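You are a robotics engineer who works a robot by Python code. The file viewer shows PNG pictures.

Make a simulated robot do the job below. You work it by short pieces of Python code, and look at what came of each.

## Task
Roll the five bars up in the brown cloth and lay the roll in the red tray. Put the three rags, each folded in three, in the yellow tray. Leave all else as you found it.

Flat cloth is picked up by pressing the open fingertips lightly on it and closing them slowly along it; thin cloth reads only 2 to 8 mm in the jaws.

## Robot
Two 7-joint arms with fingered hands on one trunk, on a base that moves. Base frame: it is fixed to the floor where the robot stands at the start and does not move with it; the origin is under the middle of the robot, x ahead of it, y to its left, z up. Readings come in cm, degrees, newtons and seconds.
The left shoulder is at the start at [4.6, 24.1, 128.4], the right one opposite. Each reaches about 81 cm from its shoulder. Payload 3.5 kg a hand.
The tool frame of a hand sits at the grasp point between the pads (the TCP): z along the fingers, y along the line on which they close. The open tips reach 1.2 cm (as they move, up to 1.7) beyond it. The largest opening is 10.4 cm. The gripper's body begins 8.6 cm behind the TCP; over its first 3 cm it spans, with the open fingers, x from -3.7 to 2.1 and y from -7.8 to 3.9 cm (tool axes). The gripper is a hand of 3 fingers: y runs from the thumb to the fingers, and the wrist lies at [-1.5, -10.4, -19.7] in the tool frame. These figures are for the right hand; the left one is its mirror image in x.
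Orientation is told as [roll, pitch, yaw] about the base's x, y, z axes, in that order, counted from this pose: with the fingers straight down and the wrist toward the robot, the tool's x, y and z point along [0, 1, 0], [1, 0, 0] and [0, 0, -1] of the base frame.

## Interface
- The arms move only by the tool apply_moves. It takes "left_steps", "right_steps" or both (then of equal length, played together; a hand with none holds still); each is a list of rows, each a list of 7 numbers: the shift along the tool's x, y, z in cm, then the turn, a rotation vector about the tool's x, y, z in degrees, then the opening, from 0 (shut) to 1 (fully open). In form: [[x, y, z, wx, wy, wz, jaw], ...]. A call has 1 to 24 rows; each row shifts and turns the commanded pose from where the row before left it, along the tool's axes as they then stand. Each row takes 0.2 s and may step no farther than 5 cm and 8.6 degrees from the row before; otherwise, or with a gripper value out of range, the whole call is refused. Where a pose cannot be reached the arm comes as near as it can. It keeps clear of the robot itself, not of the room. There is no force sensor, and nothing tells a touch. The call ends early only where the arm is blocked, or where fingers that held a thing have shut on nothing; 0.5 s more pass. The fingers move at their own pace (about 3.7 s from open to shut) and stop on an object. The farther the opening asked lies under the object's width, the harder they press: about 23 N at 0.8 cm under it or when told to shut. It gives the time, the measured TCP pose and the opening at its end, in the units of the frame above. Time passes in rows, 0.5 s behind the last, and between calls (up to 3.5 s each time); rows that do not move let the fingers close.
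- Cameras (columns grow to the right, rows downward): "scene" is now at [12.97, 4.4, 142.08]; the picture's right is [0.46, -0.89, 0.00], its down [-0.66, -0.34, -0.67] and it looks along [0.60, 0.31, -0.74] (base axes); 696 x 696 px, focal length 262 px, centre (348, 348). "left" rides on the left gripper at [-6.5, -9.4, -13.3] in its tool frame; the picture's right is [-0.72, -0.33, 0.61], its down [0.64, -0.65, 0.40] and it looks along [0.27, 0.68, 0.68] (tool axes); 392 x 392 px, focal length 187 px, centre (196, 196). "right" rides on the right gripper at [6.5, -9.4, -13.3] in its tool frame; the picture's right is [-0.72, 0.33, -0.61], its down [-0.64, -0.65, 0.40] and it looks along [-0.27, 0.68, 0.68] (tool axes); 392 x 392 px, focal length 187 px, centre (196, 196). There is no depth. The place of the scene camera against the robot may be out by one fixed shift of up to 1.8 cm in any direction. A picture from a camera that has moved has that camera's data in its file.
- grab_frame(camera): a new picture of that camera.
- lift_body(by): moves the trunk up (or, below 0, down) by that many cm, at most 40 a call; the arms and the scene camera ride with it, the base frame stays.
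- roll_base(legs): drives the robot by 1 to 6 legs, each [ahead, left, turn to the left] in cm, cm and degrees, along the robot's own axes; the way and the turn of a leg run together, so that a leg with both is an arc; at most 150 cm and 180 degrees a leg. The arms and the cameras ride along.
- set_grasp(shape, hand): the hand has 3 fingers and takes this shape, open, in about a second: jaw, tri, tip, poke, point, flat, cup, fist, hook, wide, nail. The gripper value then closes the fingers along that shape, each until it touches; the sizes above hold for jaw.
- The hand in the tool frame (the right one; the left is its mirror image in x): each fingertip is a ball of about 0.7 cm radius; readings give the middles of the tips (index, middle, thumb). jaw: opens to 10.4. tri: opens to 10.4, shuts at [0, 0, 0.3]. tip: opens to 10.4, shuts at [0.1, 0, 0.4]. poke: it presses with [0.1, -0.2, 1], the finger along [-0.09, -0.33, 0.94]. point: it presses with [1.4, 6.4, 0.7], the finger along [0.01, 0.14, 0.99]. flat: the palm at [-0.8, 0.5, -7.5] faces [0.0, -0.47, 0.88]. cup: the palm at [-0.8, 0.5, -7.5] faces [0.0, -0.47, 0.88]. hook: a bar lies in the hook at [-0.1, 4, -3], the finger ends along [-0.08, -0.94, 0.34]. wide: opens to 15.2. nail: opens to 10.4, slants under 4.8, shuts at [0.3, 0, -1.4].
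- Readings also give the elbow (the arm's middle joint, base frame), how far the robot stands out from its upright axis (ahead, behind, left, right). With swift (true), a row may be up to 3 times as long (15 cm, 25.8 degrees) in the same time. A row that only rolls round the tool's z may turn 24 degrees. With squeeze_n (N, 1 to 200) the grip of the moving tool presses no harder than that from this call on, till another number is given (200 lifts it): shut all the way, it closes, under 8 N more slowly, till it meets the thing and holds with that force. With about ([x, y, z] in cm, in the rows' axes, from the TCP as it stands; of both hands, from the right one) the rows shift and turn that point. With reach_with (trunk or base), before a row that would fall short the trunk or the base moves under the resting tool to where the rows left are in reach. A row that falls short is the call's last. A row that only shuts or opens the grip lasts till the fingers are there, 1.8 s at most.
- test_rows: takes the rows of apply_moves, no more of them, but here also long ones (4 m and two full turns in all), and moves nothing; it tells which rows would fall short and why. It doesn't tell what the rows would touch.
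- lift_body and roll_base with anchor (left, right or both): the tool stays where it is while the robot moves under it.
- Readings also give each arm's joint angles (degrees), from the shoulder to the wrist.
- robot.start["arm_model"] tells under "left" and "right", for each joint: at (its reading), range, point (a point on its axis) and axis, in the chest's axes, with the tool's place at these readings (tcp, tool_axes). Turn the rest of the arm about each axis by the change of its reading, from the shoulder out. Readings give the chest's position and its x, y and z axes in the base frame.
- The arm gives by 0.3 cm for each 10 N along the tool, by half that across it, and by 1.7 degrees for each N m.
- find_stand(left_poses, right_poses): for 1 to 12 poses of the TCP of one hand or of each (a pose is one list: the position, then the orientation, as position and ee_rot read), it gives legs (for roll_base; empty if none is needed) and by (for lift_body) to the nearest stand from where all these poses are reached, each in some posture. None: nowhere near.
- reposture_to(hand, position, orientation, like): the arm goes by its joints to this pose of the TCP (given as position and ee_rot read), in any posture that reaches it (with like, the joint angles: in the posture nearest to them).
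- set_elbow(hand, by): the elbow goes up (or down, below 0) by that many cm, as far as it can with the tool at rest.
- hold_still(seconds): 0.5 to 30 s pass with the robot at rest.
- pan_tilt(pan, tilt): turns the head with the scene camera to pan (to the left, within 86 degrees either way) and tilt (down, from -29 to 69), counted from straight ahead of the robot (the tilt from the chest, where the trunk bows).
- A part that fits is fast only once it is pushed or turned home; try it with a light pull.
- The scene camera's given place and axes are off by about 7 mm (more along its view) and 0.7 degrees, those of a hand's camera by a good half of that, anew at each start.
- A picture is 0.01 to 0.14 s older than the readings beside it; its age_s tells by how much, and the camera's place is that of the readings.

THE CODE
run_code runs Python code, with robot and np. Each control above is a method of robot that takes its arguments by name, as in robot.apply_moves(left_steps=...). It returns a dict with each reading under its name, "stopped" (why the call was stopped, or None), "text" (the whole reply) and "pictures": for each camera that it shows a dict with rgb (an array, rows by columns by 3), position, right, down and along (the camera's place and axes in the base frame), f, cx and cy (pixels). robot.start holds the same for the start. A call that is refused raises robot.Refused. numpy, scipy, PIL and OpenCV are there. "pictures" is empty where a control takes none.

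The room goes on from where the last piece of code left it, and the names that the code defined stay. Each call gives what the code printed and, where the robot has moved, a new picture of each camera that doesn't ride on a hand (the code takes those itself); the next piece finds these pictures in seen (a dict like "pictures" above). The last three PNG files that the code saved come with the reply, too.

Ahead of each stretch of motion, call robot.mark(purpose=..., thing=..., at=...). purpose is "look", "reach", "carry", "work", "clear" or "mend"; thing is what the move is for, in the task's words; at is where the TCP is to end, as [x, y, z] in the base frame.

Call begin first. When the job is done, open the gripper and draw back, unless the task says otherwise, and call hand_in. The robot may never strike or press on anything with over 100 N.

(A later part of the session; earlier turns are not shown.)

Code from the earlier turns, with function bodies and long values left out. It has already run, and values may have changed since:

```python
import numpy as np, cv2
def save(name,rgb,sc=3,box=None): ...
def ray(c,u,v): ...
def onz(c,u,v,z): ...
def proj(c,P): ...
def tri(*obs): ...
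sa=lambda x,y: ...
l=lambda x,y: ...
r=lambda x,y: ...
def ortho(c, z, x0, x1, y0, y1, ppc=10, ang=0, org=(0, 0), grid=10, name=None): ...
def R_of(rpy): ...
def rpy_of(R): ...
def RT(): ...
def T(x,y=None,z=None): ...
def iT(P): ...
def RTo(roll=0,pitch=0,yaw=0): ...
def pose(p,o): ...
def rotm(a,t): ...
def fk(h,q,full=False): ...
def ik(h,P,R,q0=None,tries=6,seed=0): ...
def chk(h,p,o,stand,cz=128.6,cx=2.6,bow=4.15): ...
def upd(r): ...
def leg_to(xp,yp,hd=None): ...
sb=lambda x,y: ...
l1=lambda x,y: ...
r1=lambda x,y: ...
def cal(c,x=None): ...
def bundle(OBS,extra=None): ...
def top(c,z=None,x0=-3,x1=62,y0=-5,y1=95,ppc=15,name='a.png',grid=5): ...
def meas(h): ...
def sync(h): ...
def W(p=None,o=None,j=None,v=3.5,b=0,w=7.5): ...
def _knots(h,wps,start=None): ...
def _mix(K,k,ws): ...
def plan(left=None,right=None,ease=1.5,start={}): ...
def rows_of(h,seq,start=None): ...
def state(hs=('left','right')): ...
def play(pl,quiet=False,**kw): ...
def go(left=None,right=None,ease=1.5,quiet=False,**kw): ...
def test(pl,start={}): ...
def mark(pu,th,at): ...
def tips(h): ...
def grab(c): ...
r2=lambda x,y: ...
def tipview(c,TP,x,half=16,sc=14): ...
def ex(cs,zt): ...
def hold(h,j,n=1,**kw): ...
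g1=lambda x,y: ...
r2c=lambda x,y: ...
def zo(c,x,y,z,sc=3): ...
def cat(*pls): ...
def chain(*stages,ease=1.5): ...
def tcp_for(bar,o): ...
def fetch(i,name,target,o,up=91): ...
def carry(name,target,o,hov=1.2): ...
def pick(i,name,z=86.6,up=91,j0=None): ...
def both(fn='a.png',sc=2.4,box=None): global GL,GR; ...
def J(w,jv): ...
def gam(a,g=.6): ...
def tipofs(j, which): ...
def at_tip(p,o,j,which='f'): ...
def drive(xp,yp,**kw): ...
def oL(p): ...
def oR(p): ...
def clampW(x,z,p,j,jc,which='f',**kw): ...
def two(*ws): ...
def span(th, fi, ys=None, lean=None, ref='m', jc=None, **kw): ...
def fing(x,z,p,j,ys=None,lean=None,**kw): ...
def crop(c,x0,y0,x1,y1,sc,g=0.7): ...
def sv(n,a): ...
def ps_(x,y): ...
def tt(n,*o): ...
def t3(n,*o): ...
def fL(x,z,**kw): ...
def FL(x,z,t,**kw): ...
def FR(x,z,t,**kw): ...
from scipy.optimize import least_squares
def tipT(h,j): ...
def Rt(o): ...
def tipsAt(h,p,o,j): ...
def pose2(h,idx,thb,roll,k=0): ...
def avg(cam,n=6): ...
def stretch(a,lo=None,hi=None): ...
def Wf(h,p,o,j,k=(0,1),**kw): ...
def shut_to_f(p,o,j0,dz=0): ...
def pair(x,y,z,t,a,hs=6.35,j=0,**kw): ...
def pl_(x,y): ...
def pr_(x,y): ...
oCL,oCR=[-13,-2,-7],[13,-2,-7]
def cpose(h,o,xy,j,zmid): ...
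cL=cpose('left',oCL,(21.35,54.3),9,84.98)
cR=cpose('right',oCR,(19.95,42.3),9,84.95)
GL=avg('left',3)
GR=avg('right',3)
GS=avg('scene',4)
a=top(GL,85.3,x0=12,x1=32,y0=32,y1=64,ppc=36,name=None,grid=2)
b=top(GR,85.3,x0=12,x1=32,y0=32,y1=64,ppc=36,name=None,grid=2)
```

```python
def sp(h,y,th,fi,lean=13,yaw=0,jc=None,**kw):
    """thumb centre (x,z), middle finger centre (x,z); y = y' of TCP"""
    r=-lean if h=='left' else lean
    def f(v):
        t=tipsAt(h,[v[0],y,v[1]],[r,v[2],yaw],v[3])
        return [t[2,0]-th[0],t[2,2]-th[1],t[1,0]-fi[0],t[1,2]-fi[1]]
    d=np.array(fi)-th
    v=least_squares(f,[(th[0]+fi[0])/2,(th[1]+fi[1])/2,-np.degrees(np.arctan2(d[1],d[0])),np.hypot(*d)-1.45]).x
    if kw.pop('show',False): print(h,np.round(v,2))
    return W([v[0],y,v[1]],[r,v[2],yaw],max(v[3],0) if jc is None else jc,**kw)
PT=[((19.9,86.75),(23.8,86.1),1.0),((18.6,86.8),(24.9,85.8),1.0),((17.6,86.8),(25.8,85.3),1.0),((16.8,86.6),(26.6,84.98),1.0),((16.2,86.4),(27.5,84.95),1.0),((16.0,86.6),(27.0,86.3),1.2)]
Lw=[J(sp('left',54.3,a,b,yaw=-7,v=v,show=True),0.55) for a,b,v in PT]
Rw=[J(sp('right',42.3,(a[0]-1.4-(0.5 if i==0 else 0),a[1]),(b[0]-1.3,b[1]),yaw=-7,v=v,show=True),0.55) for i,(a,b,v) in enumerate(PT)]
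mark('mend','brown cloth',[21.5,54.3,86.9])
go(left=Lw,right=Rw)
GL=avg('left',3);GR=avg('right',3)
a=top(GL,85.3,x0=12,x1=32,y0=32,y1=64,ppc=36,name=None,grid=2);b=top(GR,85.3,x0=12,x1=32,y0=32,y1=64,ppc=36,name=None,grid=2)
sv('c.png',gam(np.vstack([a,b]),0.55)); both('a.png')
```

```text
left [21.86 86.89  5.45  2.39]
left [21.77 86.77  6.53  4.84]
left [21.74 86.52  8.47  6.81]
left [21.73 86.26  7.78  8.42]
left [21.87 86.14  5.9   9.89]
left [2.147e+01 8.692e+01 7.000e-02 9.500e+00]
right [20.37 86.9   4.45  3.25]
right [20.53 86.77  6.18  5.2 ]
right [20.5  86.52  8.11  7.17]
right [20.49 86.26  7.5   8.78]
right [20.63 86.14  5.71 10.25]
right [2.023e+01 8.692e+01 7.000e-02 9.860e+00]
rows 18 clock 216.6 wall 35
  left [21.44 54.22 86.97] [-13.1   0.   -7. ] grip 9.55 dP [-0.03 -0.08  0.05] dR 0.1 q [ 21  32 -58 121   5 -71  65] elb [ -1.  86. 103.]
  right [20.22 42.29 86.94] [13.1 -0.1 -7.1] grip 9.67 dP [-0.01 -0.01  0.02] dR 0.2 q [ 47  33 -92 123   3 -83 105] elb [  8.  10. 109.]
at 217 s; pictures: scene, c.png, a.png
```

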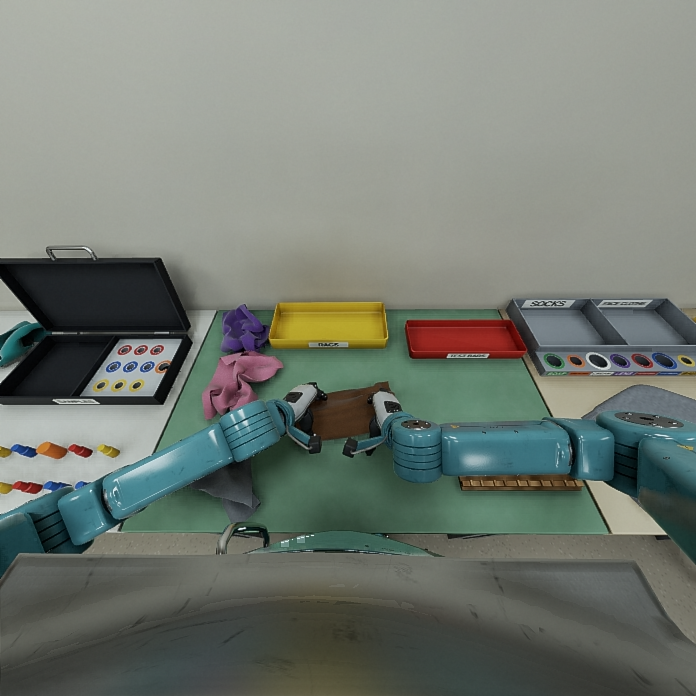

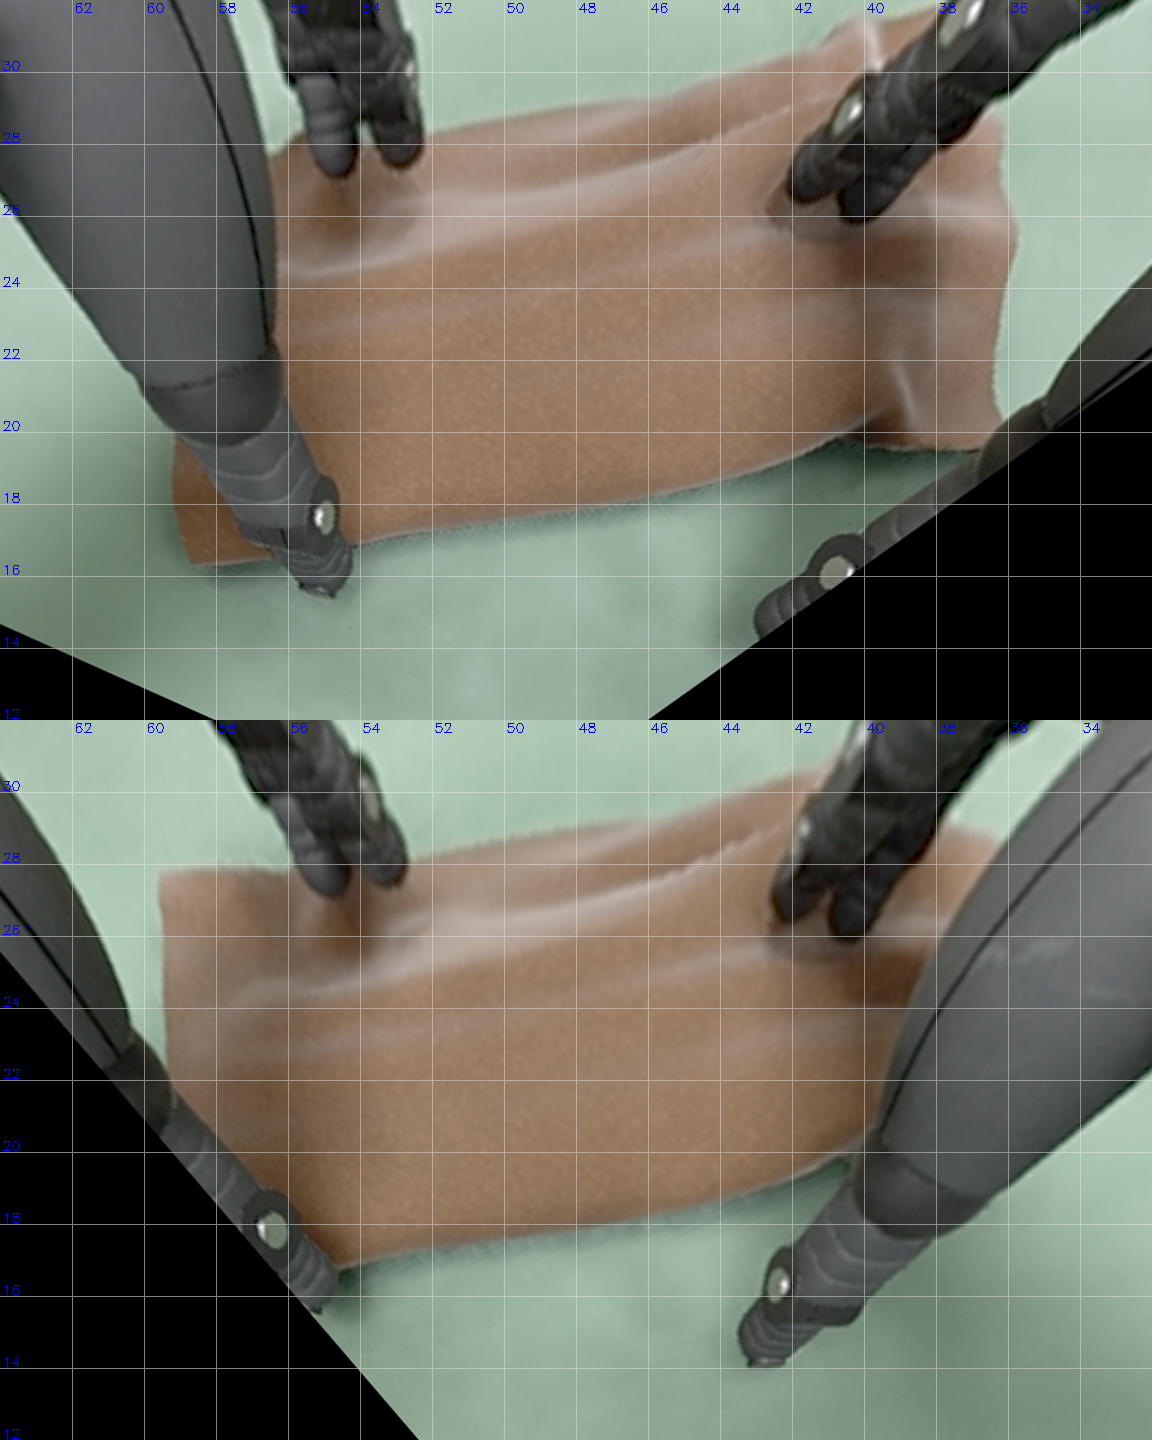

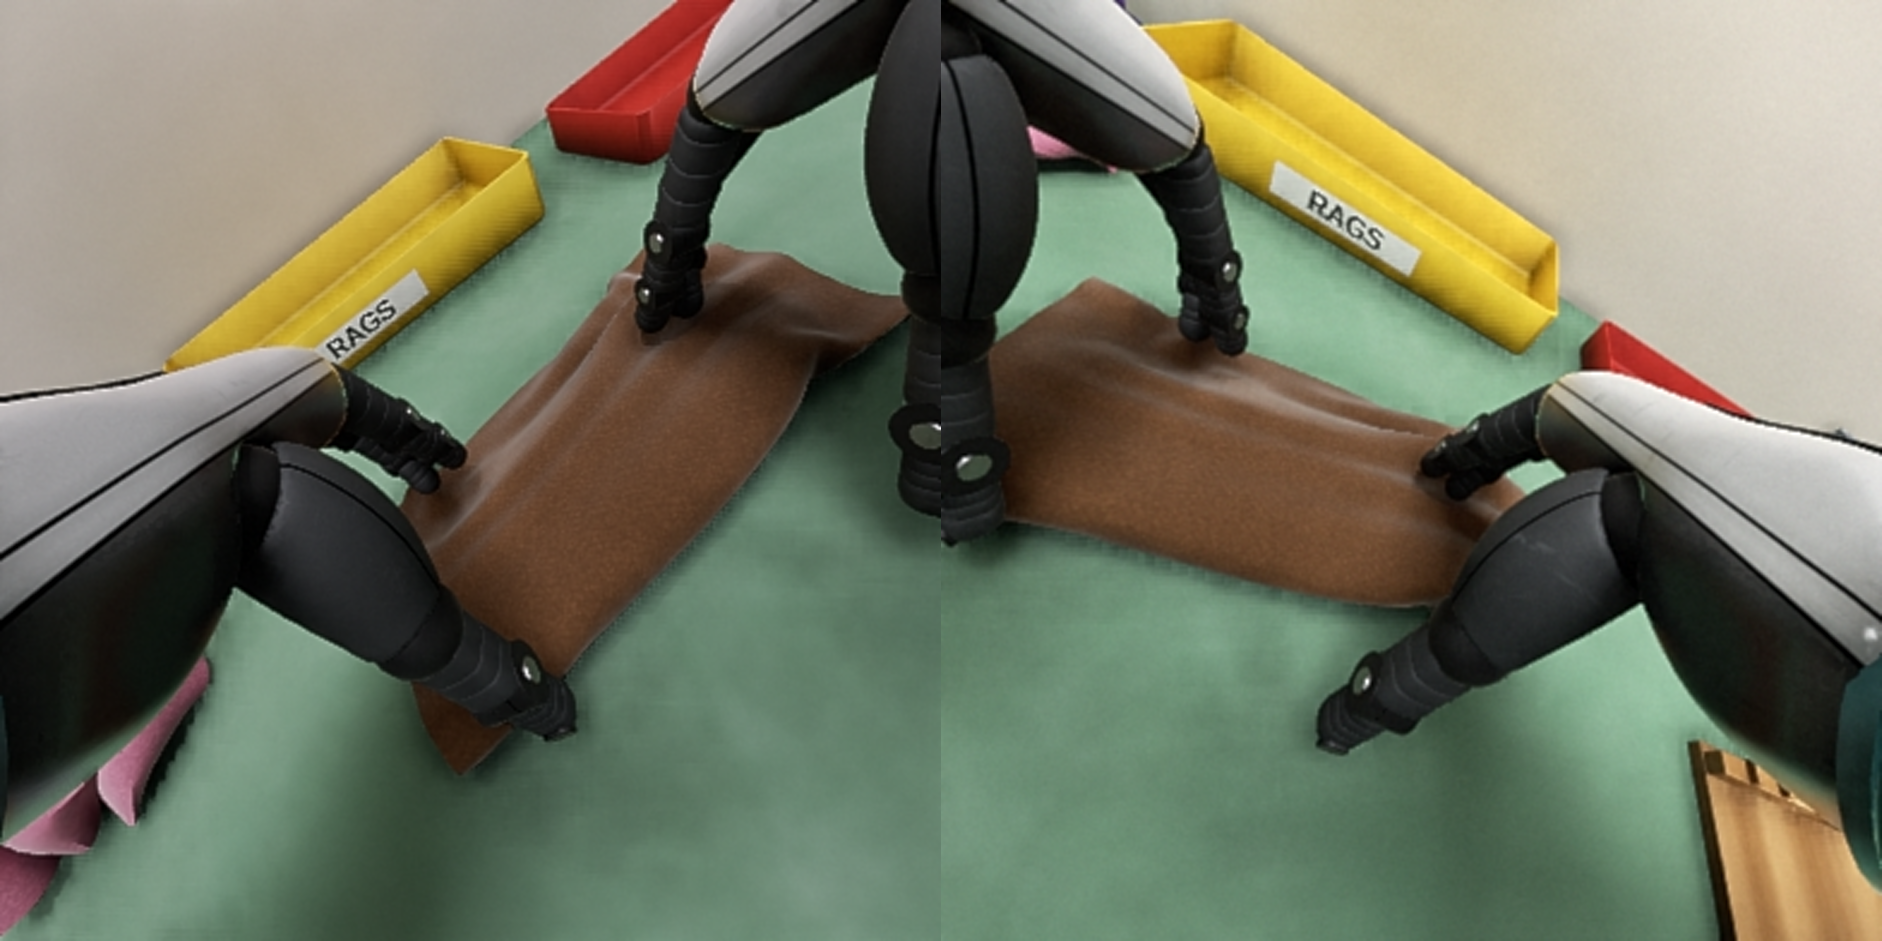

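```python
for bx in (-38,-42,-46):
    print('base',bx)
    chk('left',[20.6,54.3,85.4],[-13,-5,11],(bx,48.2)); chk('right',[23.1,42.4,85.4],[13,-5,11],(bx,48.2))
    chk('left',[0.8,54.2,84.8],[-13,-58,0],(bx,48.2)); chk('right',[0.8,42.2,84.8],[13,-58,0],(bx,48.2))
am=robot.start['arm_model']['left']
print([ (k,v) for k,v in am.items() if k in('tcp',)], [j['range'] for j in am['joints']] if 'joints' in am else am.keys())
GS=avg('scene',3)
a=top(GS,84.0,x0=-4,x1=8,y0=25,y1=72,ppc=28,name='a.png',grid=1)
```

```text
base -38
left [20.6, 54.3, 85.4] [-13, -5, 11] err 0.00 [ 46.  14. -62.  72.   8. -57.  74.] elbow [-12.  77. 107.]
right [23.1, 42.4, 85.4] [13, -5, 11] err 0.00 [ 54.  15. -66.  59.  36. -38.  41.] elbow [-10.  19. 110.]
left [0.8, 54.2, 84.8] [-13, -58, 0] err 0.01 [-19.  -0. -23.  87.  19.  32. -19.] elbow [-43.  71. 100.]
right [0.8, 42.2, 84.8] [13, -58, 0] err 0.00 [ 10.  25. -74.  87. -96. -65. 128.] elbow [-30.  14. 100.]
base -42
left [20.6, 54.3, 85.4] [-13, -5, 11] err 0.00 [ 54.  10. -68.  58.  15. -49.  75.] elbow [-14.  75. 110.]
right [23.1, 42.4, 85.4] [13, -5, 11] err 0.00 [ 61.   7. -69.  38.  51. -30.  26.] elbow [-12.  23. 113.]
left [0.8, 54.2, 84.8] [-13, -58, 0] err 0.01 [   2.   17.  -52.   83. -111.  -48.  133.] elbow [-37.  79.  99.]
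right [0.8, 42.2, 84.8] [13, -58, 0] err 0.00 [ 15.  23. -74.  83. -93. -62. 129.] elbow [-31.  15. 100.]
base -46
left [20.6, 54.3, 85.4] [-13, -5, 11] err 0.00 [ 61.   1. -71.  36.  24. -38.  69.] elbow [-15.  70. 113.]
right [23.1, 42.4, 85.4] [13, -5, 11] err 1.82 [ 63.  -9. -11.  11.  26. -28.  -9.] elbow [-14.  29. 116.]
left [0.8, 54.2, 84.8] [-13, -58, 0] err 0.00 [   6.   14.  -50.   78. -112.  -44.  136.] elbow [-38.  78.  99.]
right [0.8, 42.2, 84.8] [13, -58, 0] err 0.00 [ 19.  21. -72.  78. -92. -59. 132.] elbow [-33.  16. 100.]
[('tcp', [37.12, 37.16, -17.37])] dict_keys(['at', 'range', 'point', 'axis', 'slides', 'tcp', 'tool_axes'])
at 217 s; pictures: a.png
```

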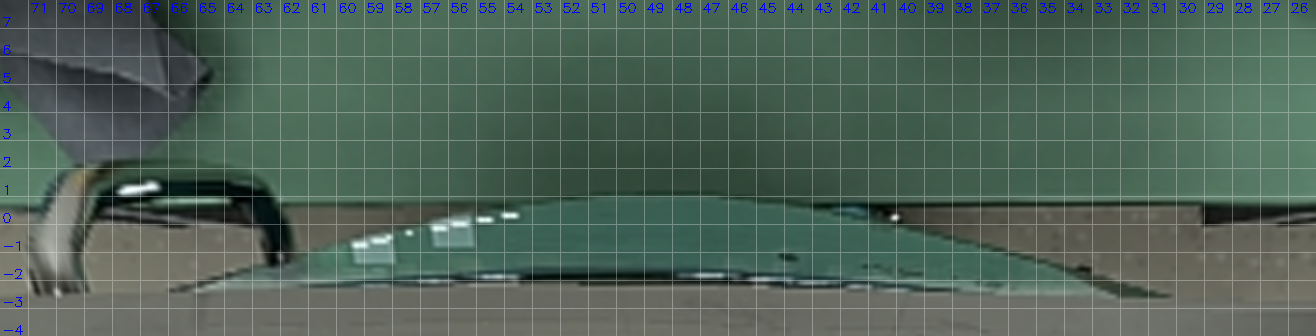

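```python
mark('reach','roll',[20.6,54.1,85.4])
go(left=[W([20.9,54.1,88.0],[-13,-5,10],9.3,v=1.5)],right=[W([22.9,42.4,88.0],[13,-5,10],9.3,v=1.5)],quiet=True)
drive(-40,48.2,anchor='both')
state()
GL=avg('left',3);GR=avg('right',3)
a=top(GL,85.0,x0=12,x1=32,y0=32,y1=64,ppc=36,name=None,grid=2);b=top(GR,85.0,x0=12,x1=32,y0=32,y1=64,ppc=36,name=None,grid=2)
sv('c.png',gam(np.vstack([a,b]),0.55))
GS=avg('scene',3)
a=top(GS,84.0,x0=-4,x1=8,y0=25,y1=72,ppc=28,name='a.png',grid=1)
```

```text
base [-39.7  48.3   0. ] 17.5 None [70.0, 24.0, 34.0, 37.0]
  left [21.08 54.   87.98] [-12.9  -5.1   9.9] grip 9.28 dP [0. 0. 0.] dR 0.0 q [ 45   9 -51  69   7 -58  63] elb [-14.  75. 107.]
  right [23.07 42.22 87.94] [12.8 -4.8  9.8] grip 9.09 dP [0. 0. 0.] dR 0.0 q [ 72  16 -97  58  49 -29  59] elb [ -8.  19. 117.]
  left [21.08 54.   87.98] [-12.9  -5.1   9.9] grip 9.28 dP [0. 0. 0.] dR 0.0 q [ 45   9 -51  69   7 -58  63] elb [-14.  75. 107.]
  right [23.07 42.22 87.94] [12.8 -4.8  9.8] grip 9.09 dP [0. 0. 0.] dR 0.0 q [ 72  16 -97  58  49 -29  59] elb [ -8.  19. 117.]
at 224 s; pictures: scene, c.png, a.png
```

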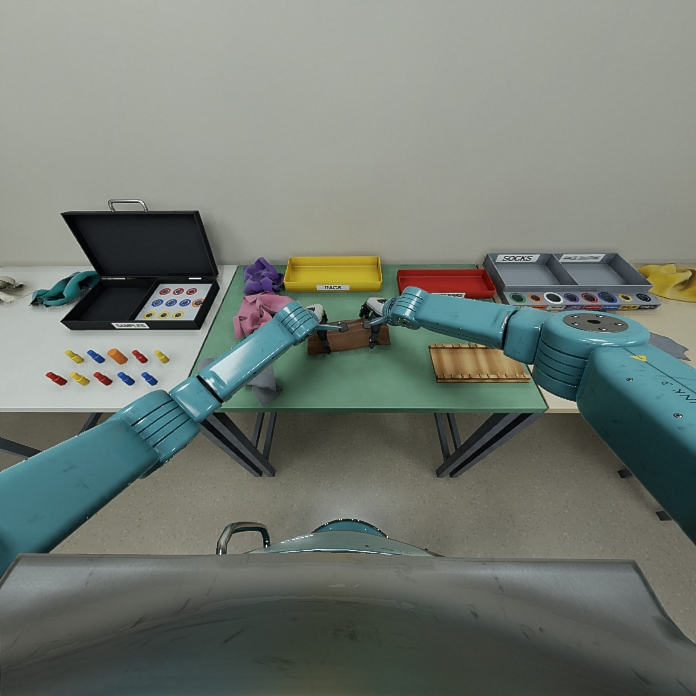

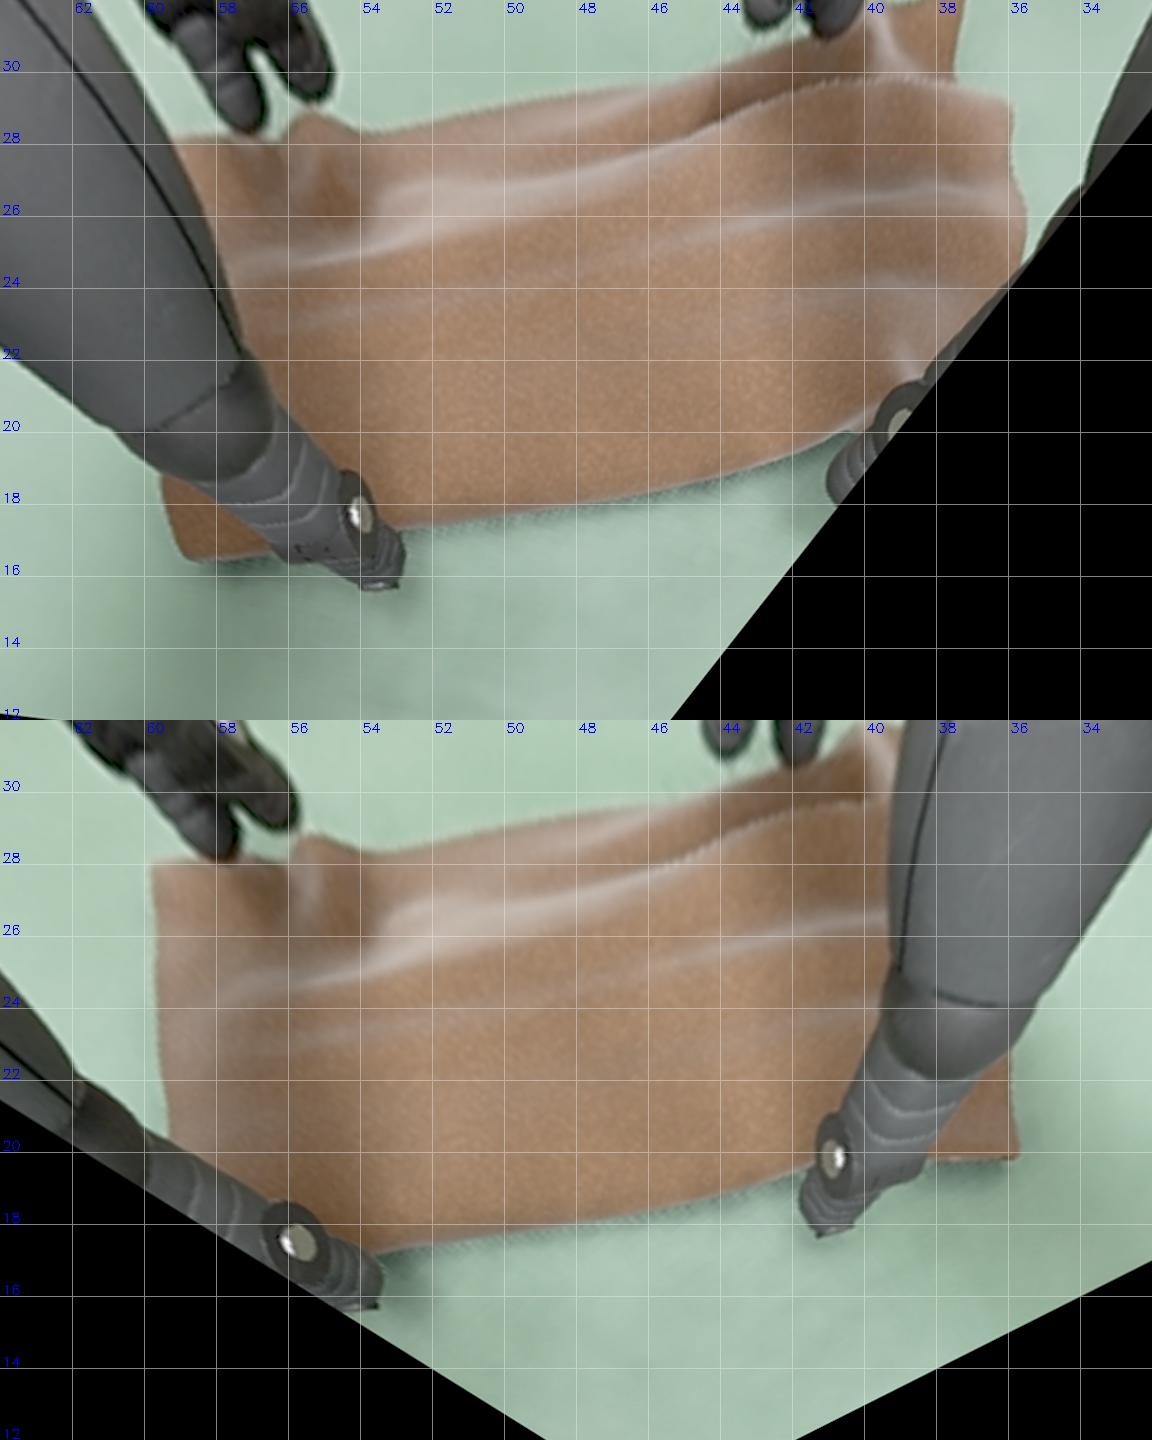

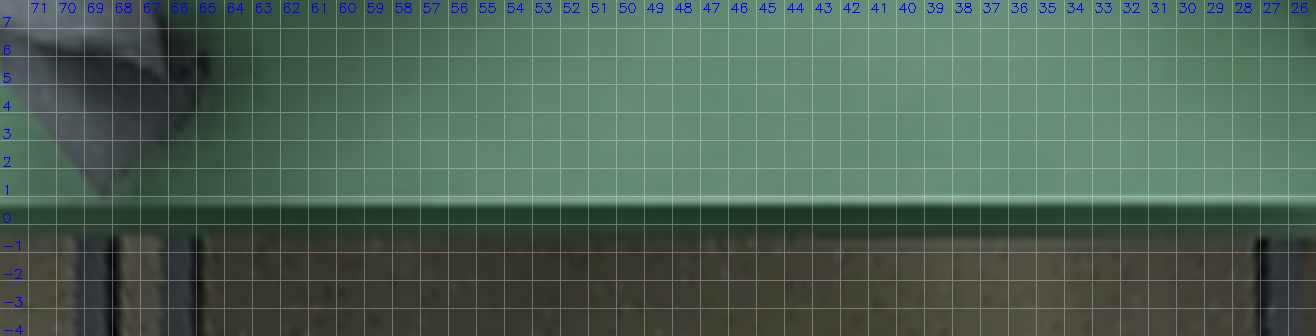

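```python
mark('reach','roll',[20.6,54.2,85.4])
Lw=[sp('left',54.2,(15.5,84.9),(25.6,85.15),yaw=10,v=1.1,show=True),J(sp('left',54.2,(16.5,84.85),(24.6,85.1),yaw=10,jc=5.6,show=True),0.5)]
Rw=[sp('right',42.3,(17.9,84.88),(28.2,85.15),yaw=10,v=1.1,show=True),J(sp('right',42.3,(18.9,84.83),(27.3,85.1),yaw=10,jc=5.6,show=True),0.5)]
go(left=Lw,right=Rw,squeeze_n=10)
print(tips('left'),tips('right'))
both('a.png')
```

```text
left [20.63 85.5  -2.94  8.99]
left [20.62 85.45 -3.65  6.96]
right [22.97 85.49 -3.1   8.82]
right [23.01 85.44 -3.82  6.89]
rows 11 clock 226.7 wall 20
  left [20.6  54.16 85.76] [-13.1  -4.    9.9] grip 6.51 dP [-0.03 -0.04  0.31] dR 0.4 q [ 44   8 -51  66   7 -55  63] elb [-14.  74. 107.]
  right [23.02 42.37 85.73] [13.1 -4.3 10. ] grip 6.47 dP [0.01 0.07 0.29] dR 0.5 q [ 70  13 -97  51  53 -26  55] elb [ -8.  20. 116.]
[[24.45936455 54.17381457 85.76530978]
 [24.4320931  55.75855851 85.40692046]
 [16.5962193  53.40022958 85.18997248]] [[26.75009659 43.71670918 85.80092844]
 [27.45428222 42.19614867 85.42434067]
 [19.09152934 41.780485   85.0842112 ]]
at 227 s; pictures: scene, a.png
```

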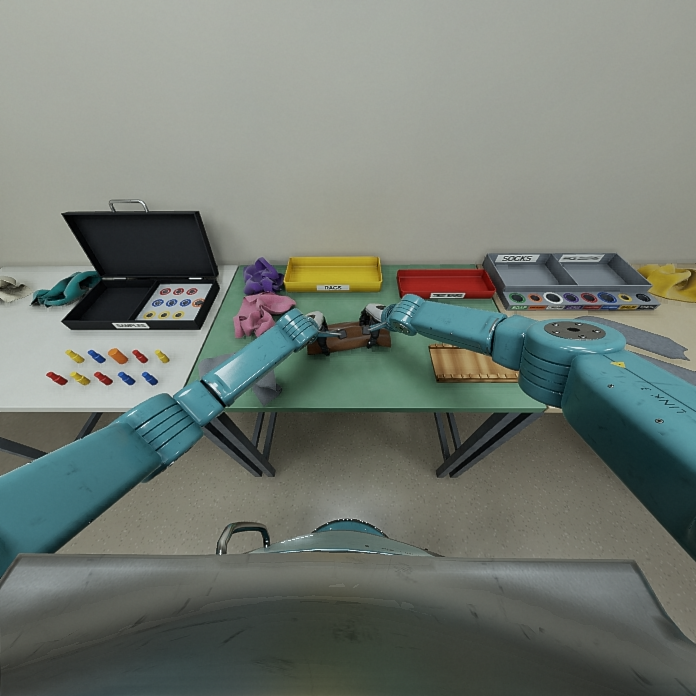

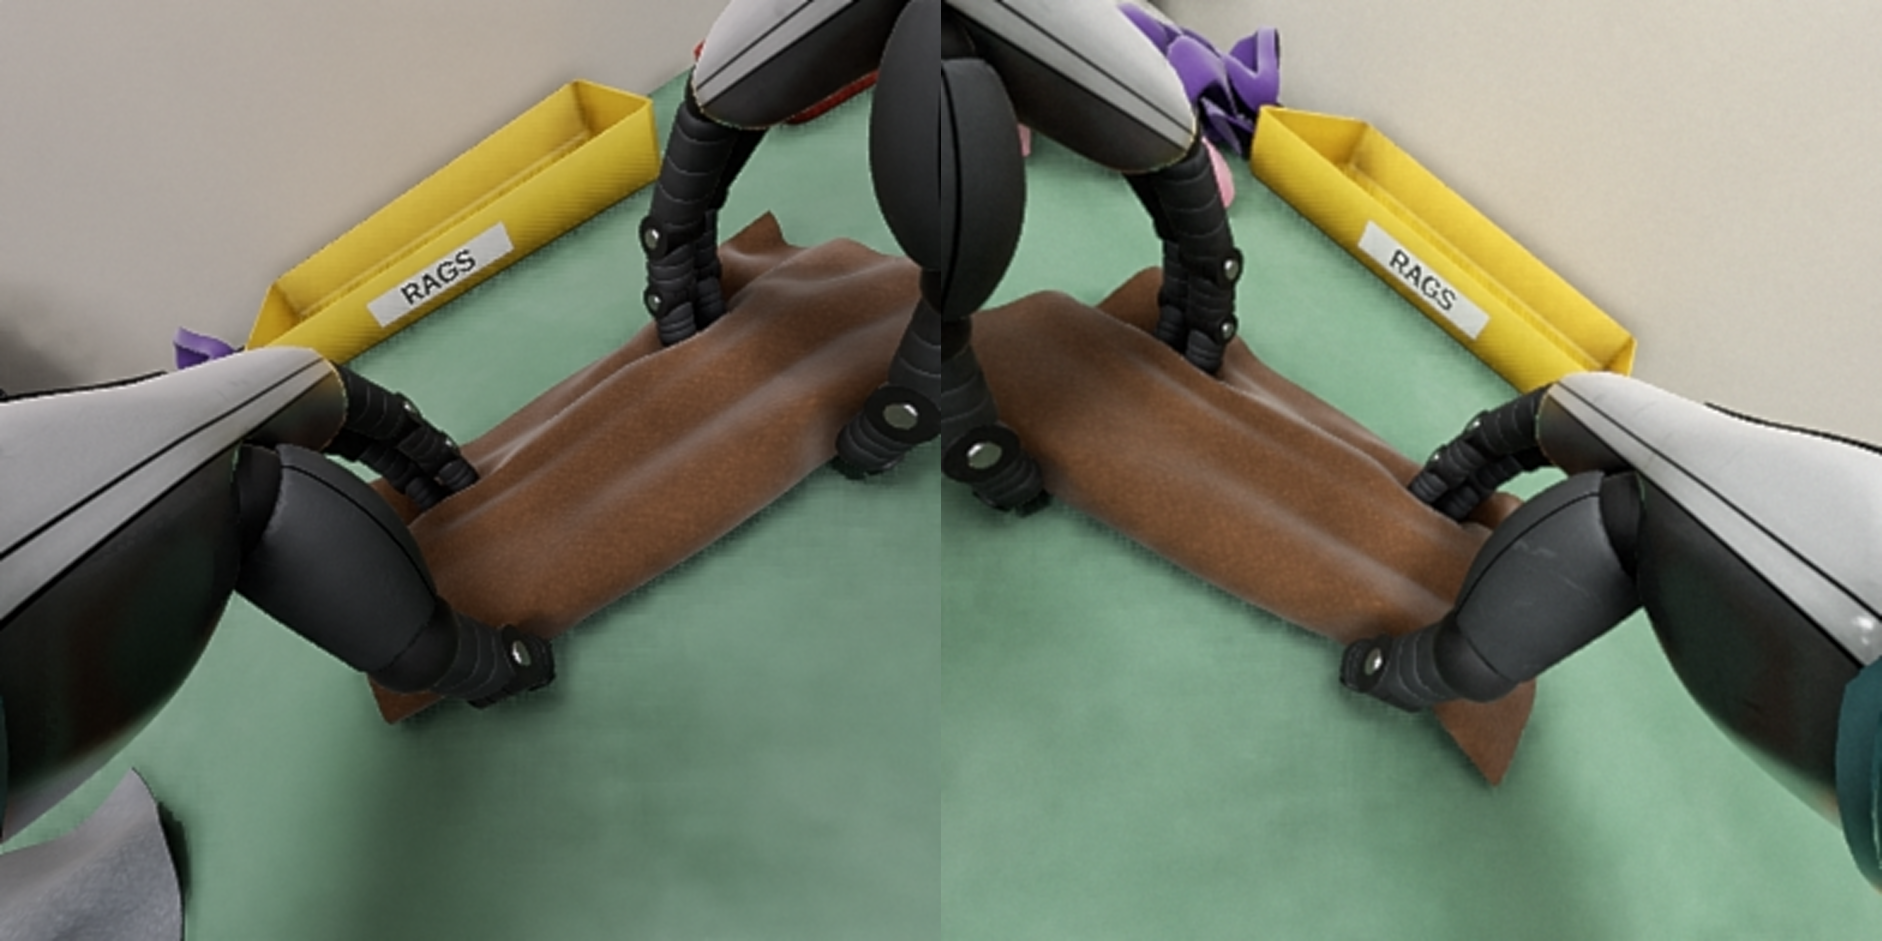

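```python
mark('carry','roll',[4.3,54.2,85.6])
Lw=[W([19.6,54.2,85.55],[-13,-4,9],5.6,v=0.7,b=.3),W([6.0,54.2,85.55],[-13,-4,0],5.6,v=1.6,b=.3),W([4.3,54.2,85.55],[-13,-4,0],5.6,v=0.7)]
Rw=[W([21.8,42.3,85.55],[13,-4,9],5.6,v=0.7,b=.3),W([6.1,42.2,85.55],[13,-4,0],5.6,v=1.6,b=.3),W([4.3,42.2,85.55],[13,-4,0],5.6,v=0.7)]
pl=plan(left=Lw,right=Rw); print(test(pl))
play(pl)
print(tips('left'),tips('right'))
GL=avg('left',3);GR=avg('right',3)
a=top(GL,85.0,x0=-4,x1=15,y0=32,y1=64,ppc=36,name=None,grid=2);b=top(GR,85.0,x0=-4,x1=15,y0=32,y1=64,ppc=36,name=None,grid=2)
sv('c.png',gam(np.vstack([a,b]),0.55)); both('a.png')
```

```text
16 rows: every row is in reach
left fingertips at the last pose, as now bent (base frame): [[47.7, 54.4, 85.6], [47.5, 56.0, 85.2], [40.0, 52.6, 85.0]]
right fingertips at the last pose, as now bent (base frame): [[51.0, 44.3, 85.6], [51.8, 42.8, 85.2], [43.6, 41.4, 85.0]]
None
rows 16 clock 230.5 wall 49
  left [ 4.34 54.14 85.77] [-13.2  -4.4   0. ] grip 5.23 dP [ 0.04 -0.06  0.22] dR 0.4 q [ 24  25 -55 107   1 -66  66] elb [-24.  83. 102.]
  right [ 4.25 42.22 85.61] [13.1 -4.1  0.1] grip 5.5 dP [-0.05  0.02  0.06] dR 0.2 q [ 54  33 -92 107   7 -64  97] elb [-15.  10. 111.]
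[[ 7.49488318 53.35496577 85.77532532]
 [ 7.74133085 55.15212148 85.30971291]
 [ 0.98725367 54.05413732 85.23373748]] [[ 7.78501325 42.90058255 85.59972056]
 [ 7.89678676 41.28103484 85.19875685]
 [ 0.84352705 42.29182921 85.10698469]]
at 231 s; pictures: scene, c.png, a.png
```

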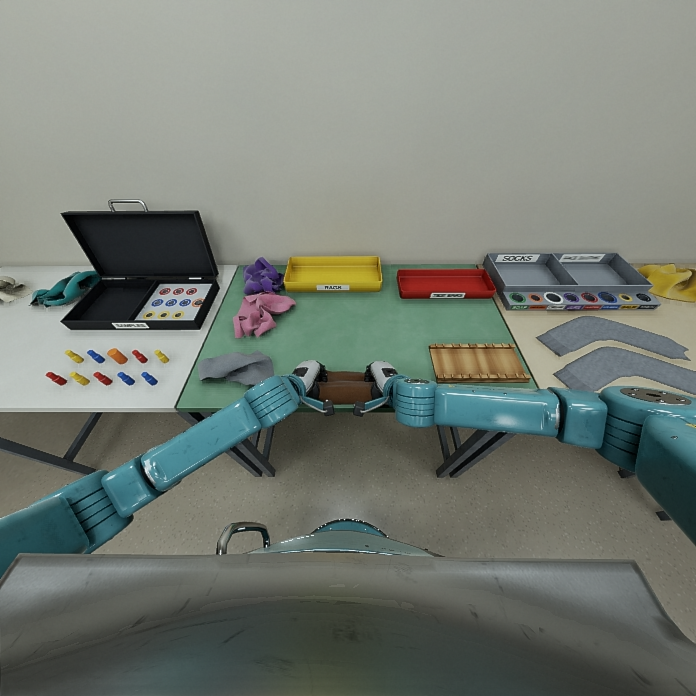

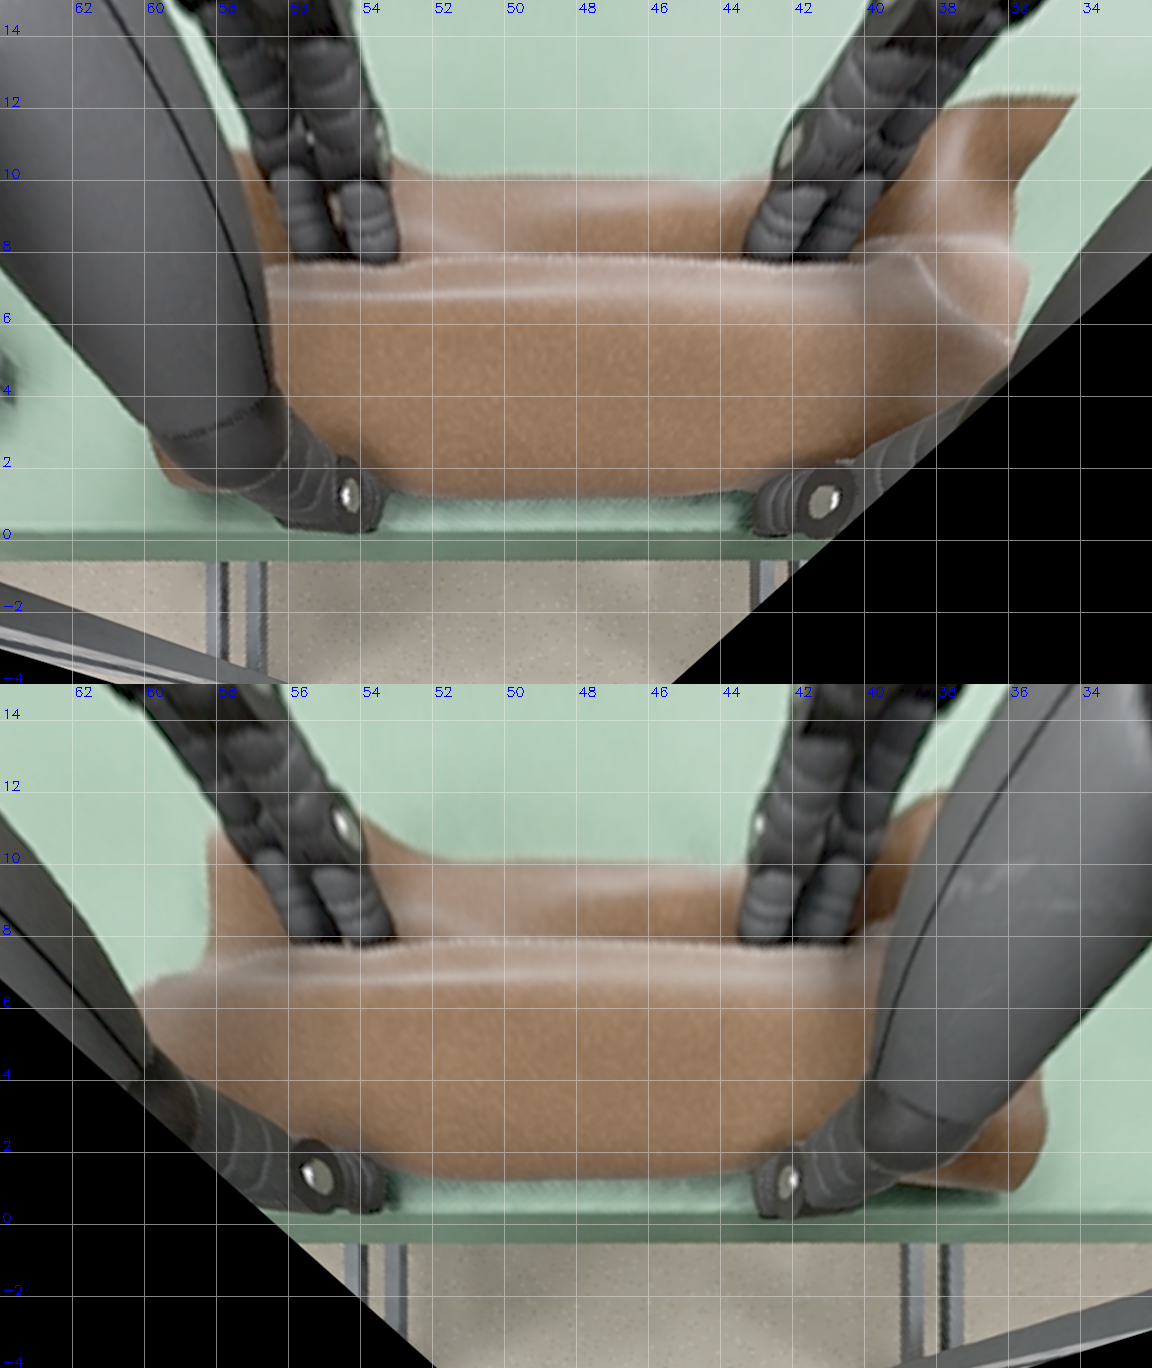

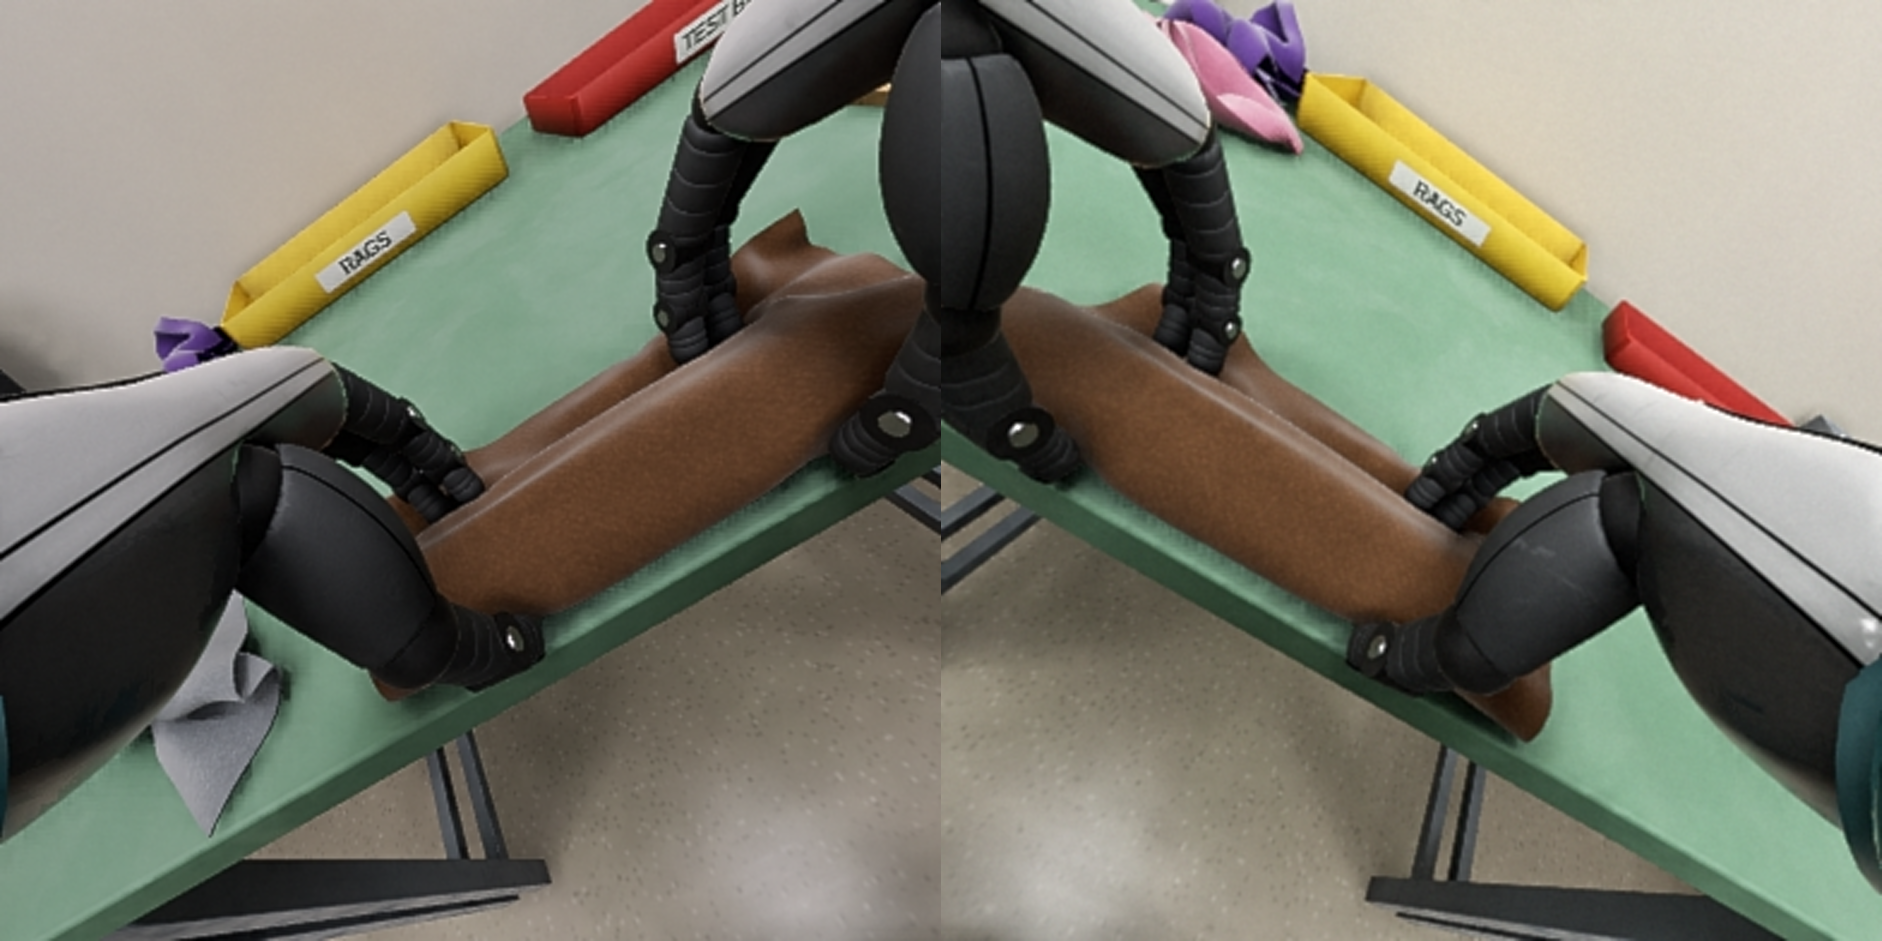

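```python
mark('work','roll',[5.9,54.2,85.5])
Lw=[J(sp('left',54.2,(3.8,84.95),(7.8,85.1),v=0.5,show=True),0.3)]
Rw=[J(sp('right',42.2,(3.8,84.9),(7.8,85.05),v=0.5,show=True),0.3)]
go(left=Lw,right=Rw,squeeze_n=20)
print(tips('left'),tips('right'))
both('a.png')
```

```text
left [ 5.77 85.5  -6.25  2.54]
right [ 5.77 85.45 -6.25  2.54]
rows 12 clock 233.5 wall 36
  left [ 5.79 54.04 86.25] [-13.4  -6.8   0. ] grip 4.1 dP [ 0.02 -0.16  0.75] dR 0.7 q [ 25  24 -54 105   0 -64  66] elb [-23.  82. 102.]
  right [ 5.71 42.42 86.29] [13.5 -6.7  0.2] grip 3.82 dP [-0.06  0.22  0.84] dR 0.7 q [ 54  32 -91 105   5 -62  97] elb [-15.  11. 111.]
[[ 8.09333372 53.4746773  86.29812741]
 [ 9.05416743 54.97229431 86.09480038]
 [ 3.28052695 53.75632446 85.69807253]] [[ 7.82473357 43.06149277 86.3809301 ]
 [ 8.93887635 41.42129493 86.03087739]
 [ 3.31890898 42.67936783 85.83537962]]
at 234 s; pictures: scene, a.png
```

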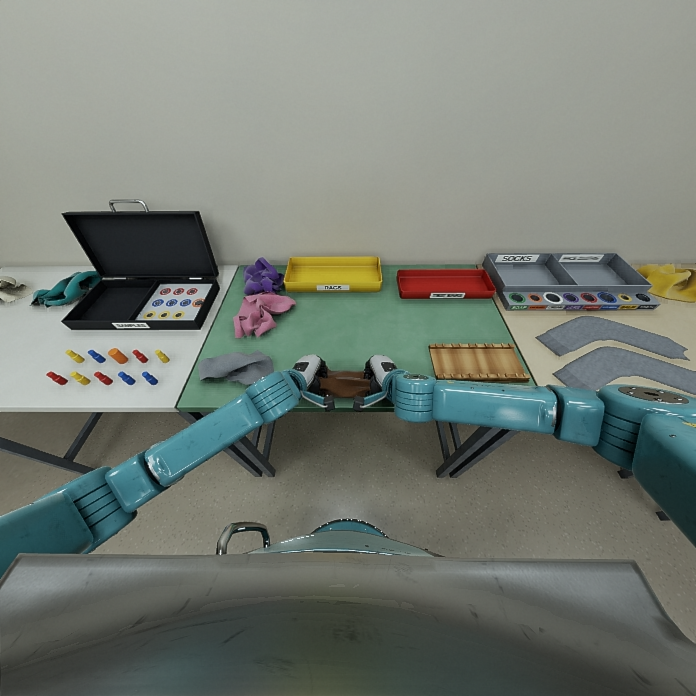

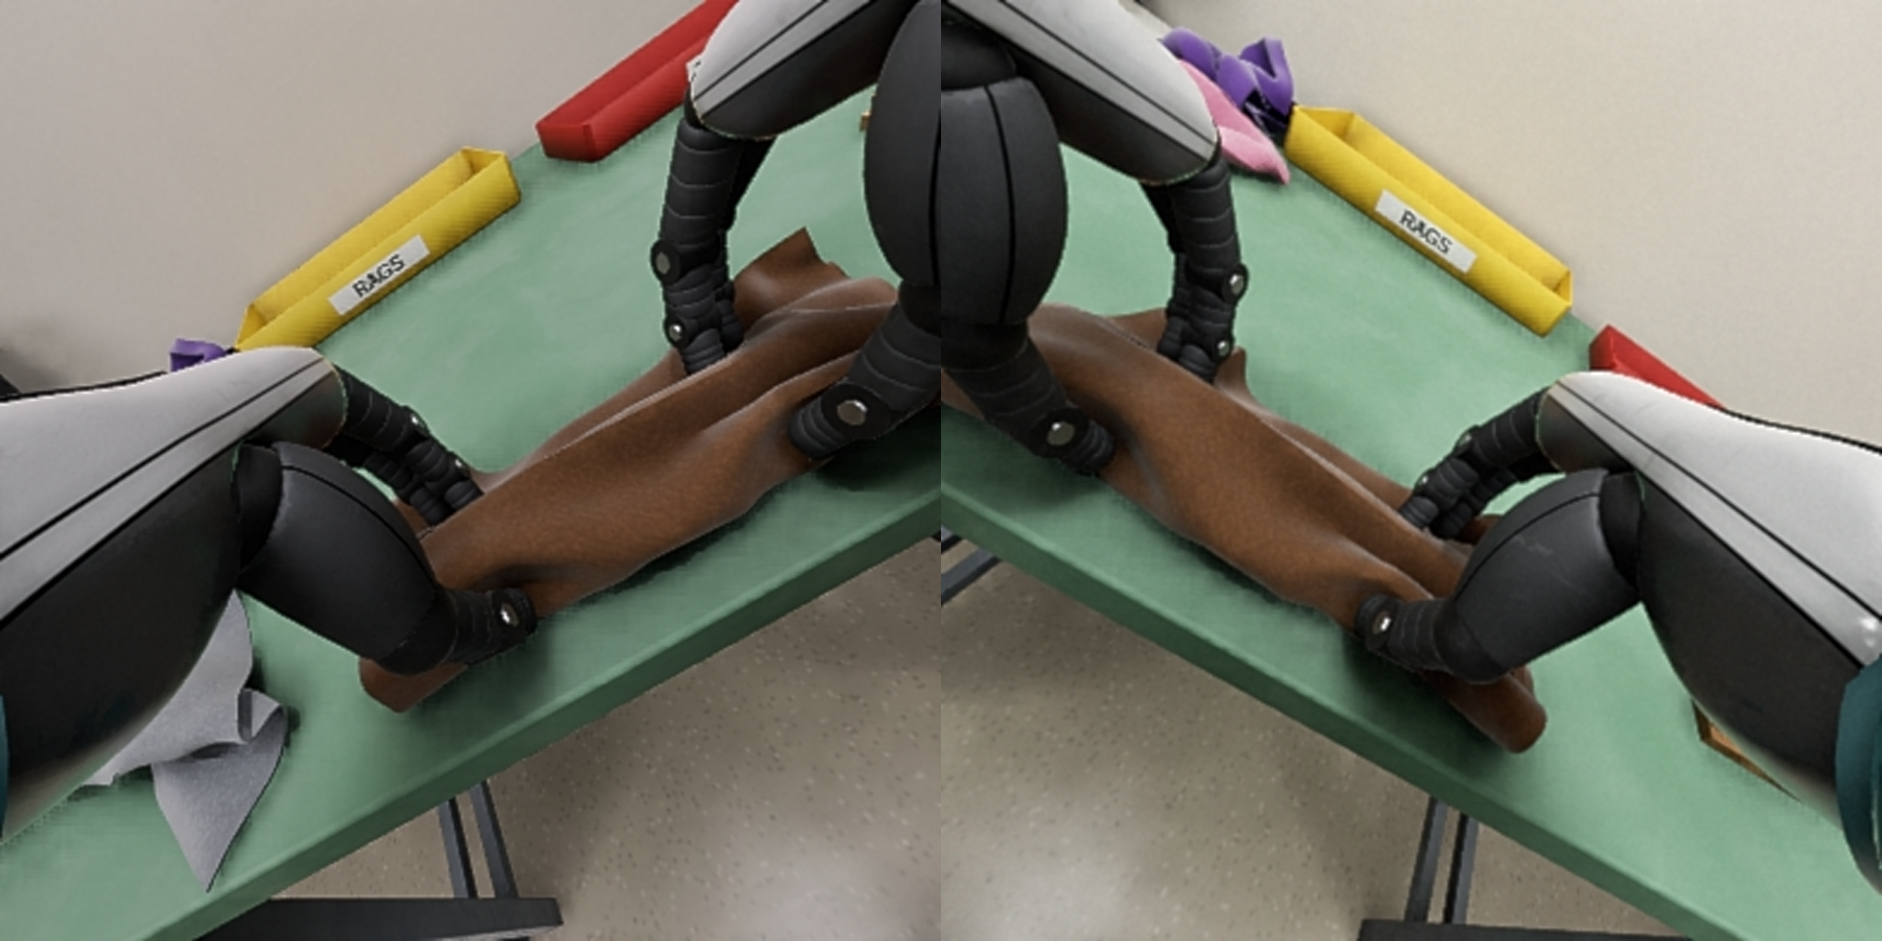

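```python
go(left=[J(W([5.8,54.2,86.2],[-13,-6.3,0],0.0,v=0.15),0.5)],right=[J(W([5.8,42.2,86.2],[13,-6.3,0],0.0,v=0.15),0.5)],squeeze_n=200)
print(tips('left'),tips('right'))
both('a.png')
```

```text
rows 7 clock 239.0 wall 42
  left [ 5.81 54.05 86.5 ] [-13.2  -6.4  -0. ] grip 3.74 dP [ 0.01 -0.15  0.3 ] dR 0.2 q [ 25  24 -54 106   0 -65  65] elb [-23.  82. 103.]
  right [ 5.76 42.37 86.48] [13.3 -6.4 -0. ] grip 2.77 dP [-0.04  0.17  0.28] dR 0.3 q [ 55  32 -92 106   6 -63  98] elb [-14.  11. 111.]
[[ 7.8940857  53.44468872 86.5340029 ]
 [ 8.87546541 54.98871391 86.21764857]
 [ 3.44828808 53.90395256 85.97861088]] [[ 7.38696086 43.04370985 86.52185858]
 [ 8.18128171 41.43106321 86.2583719 ]
 [ 4.26648551 42.53906493 86.35166133]]
at 239 s; pictures: scene, a.png
```

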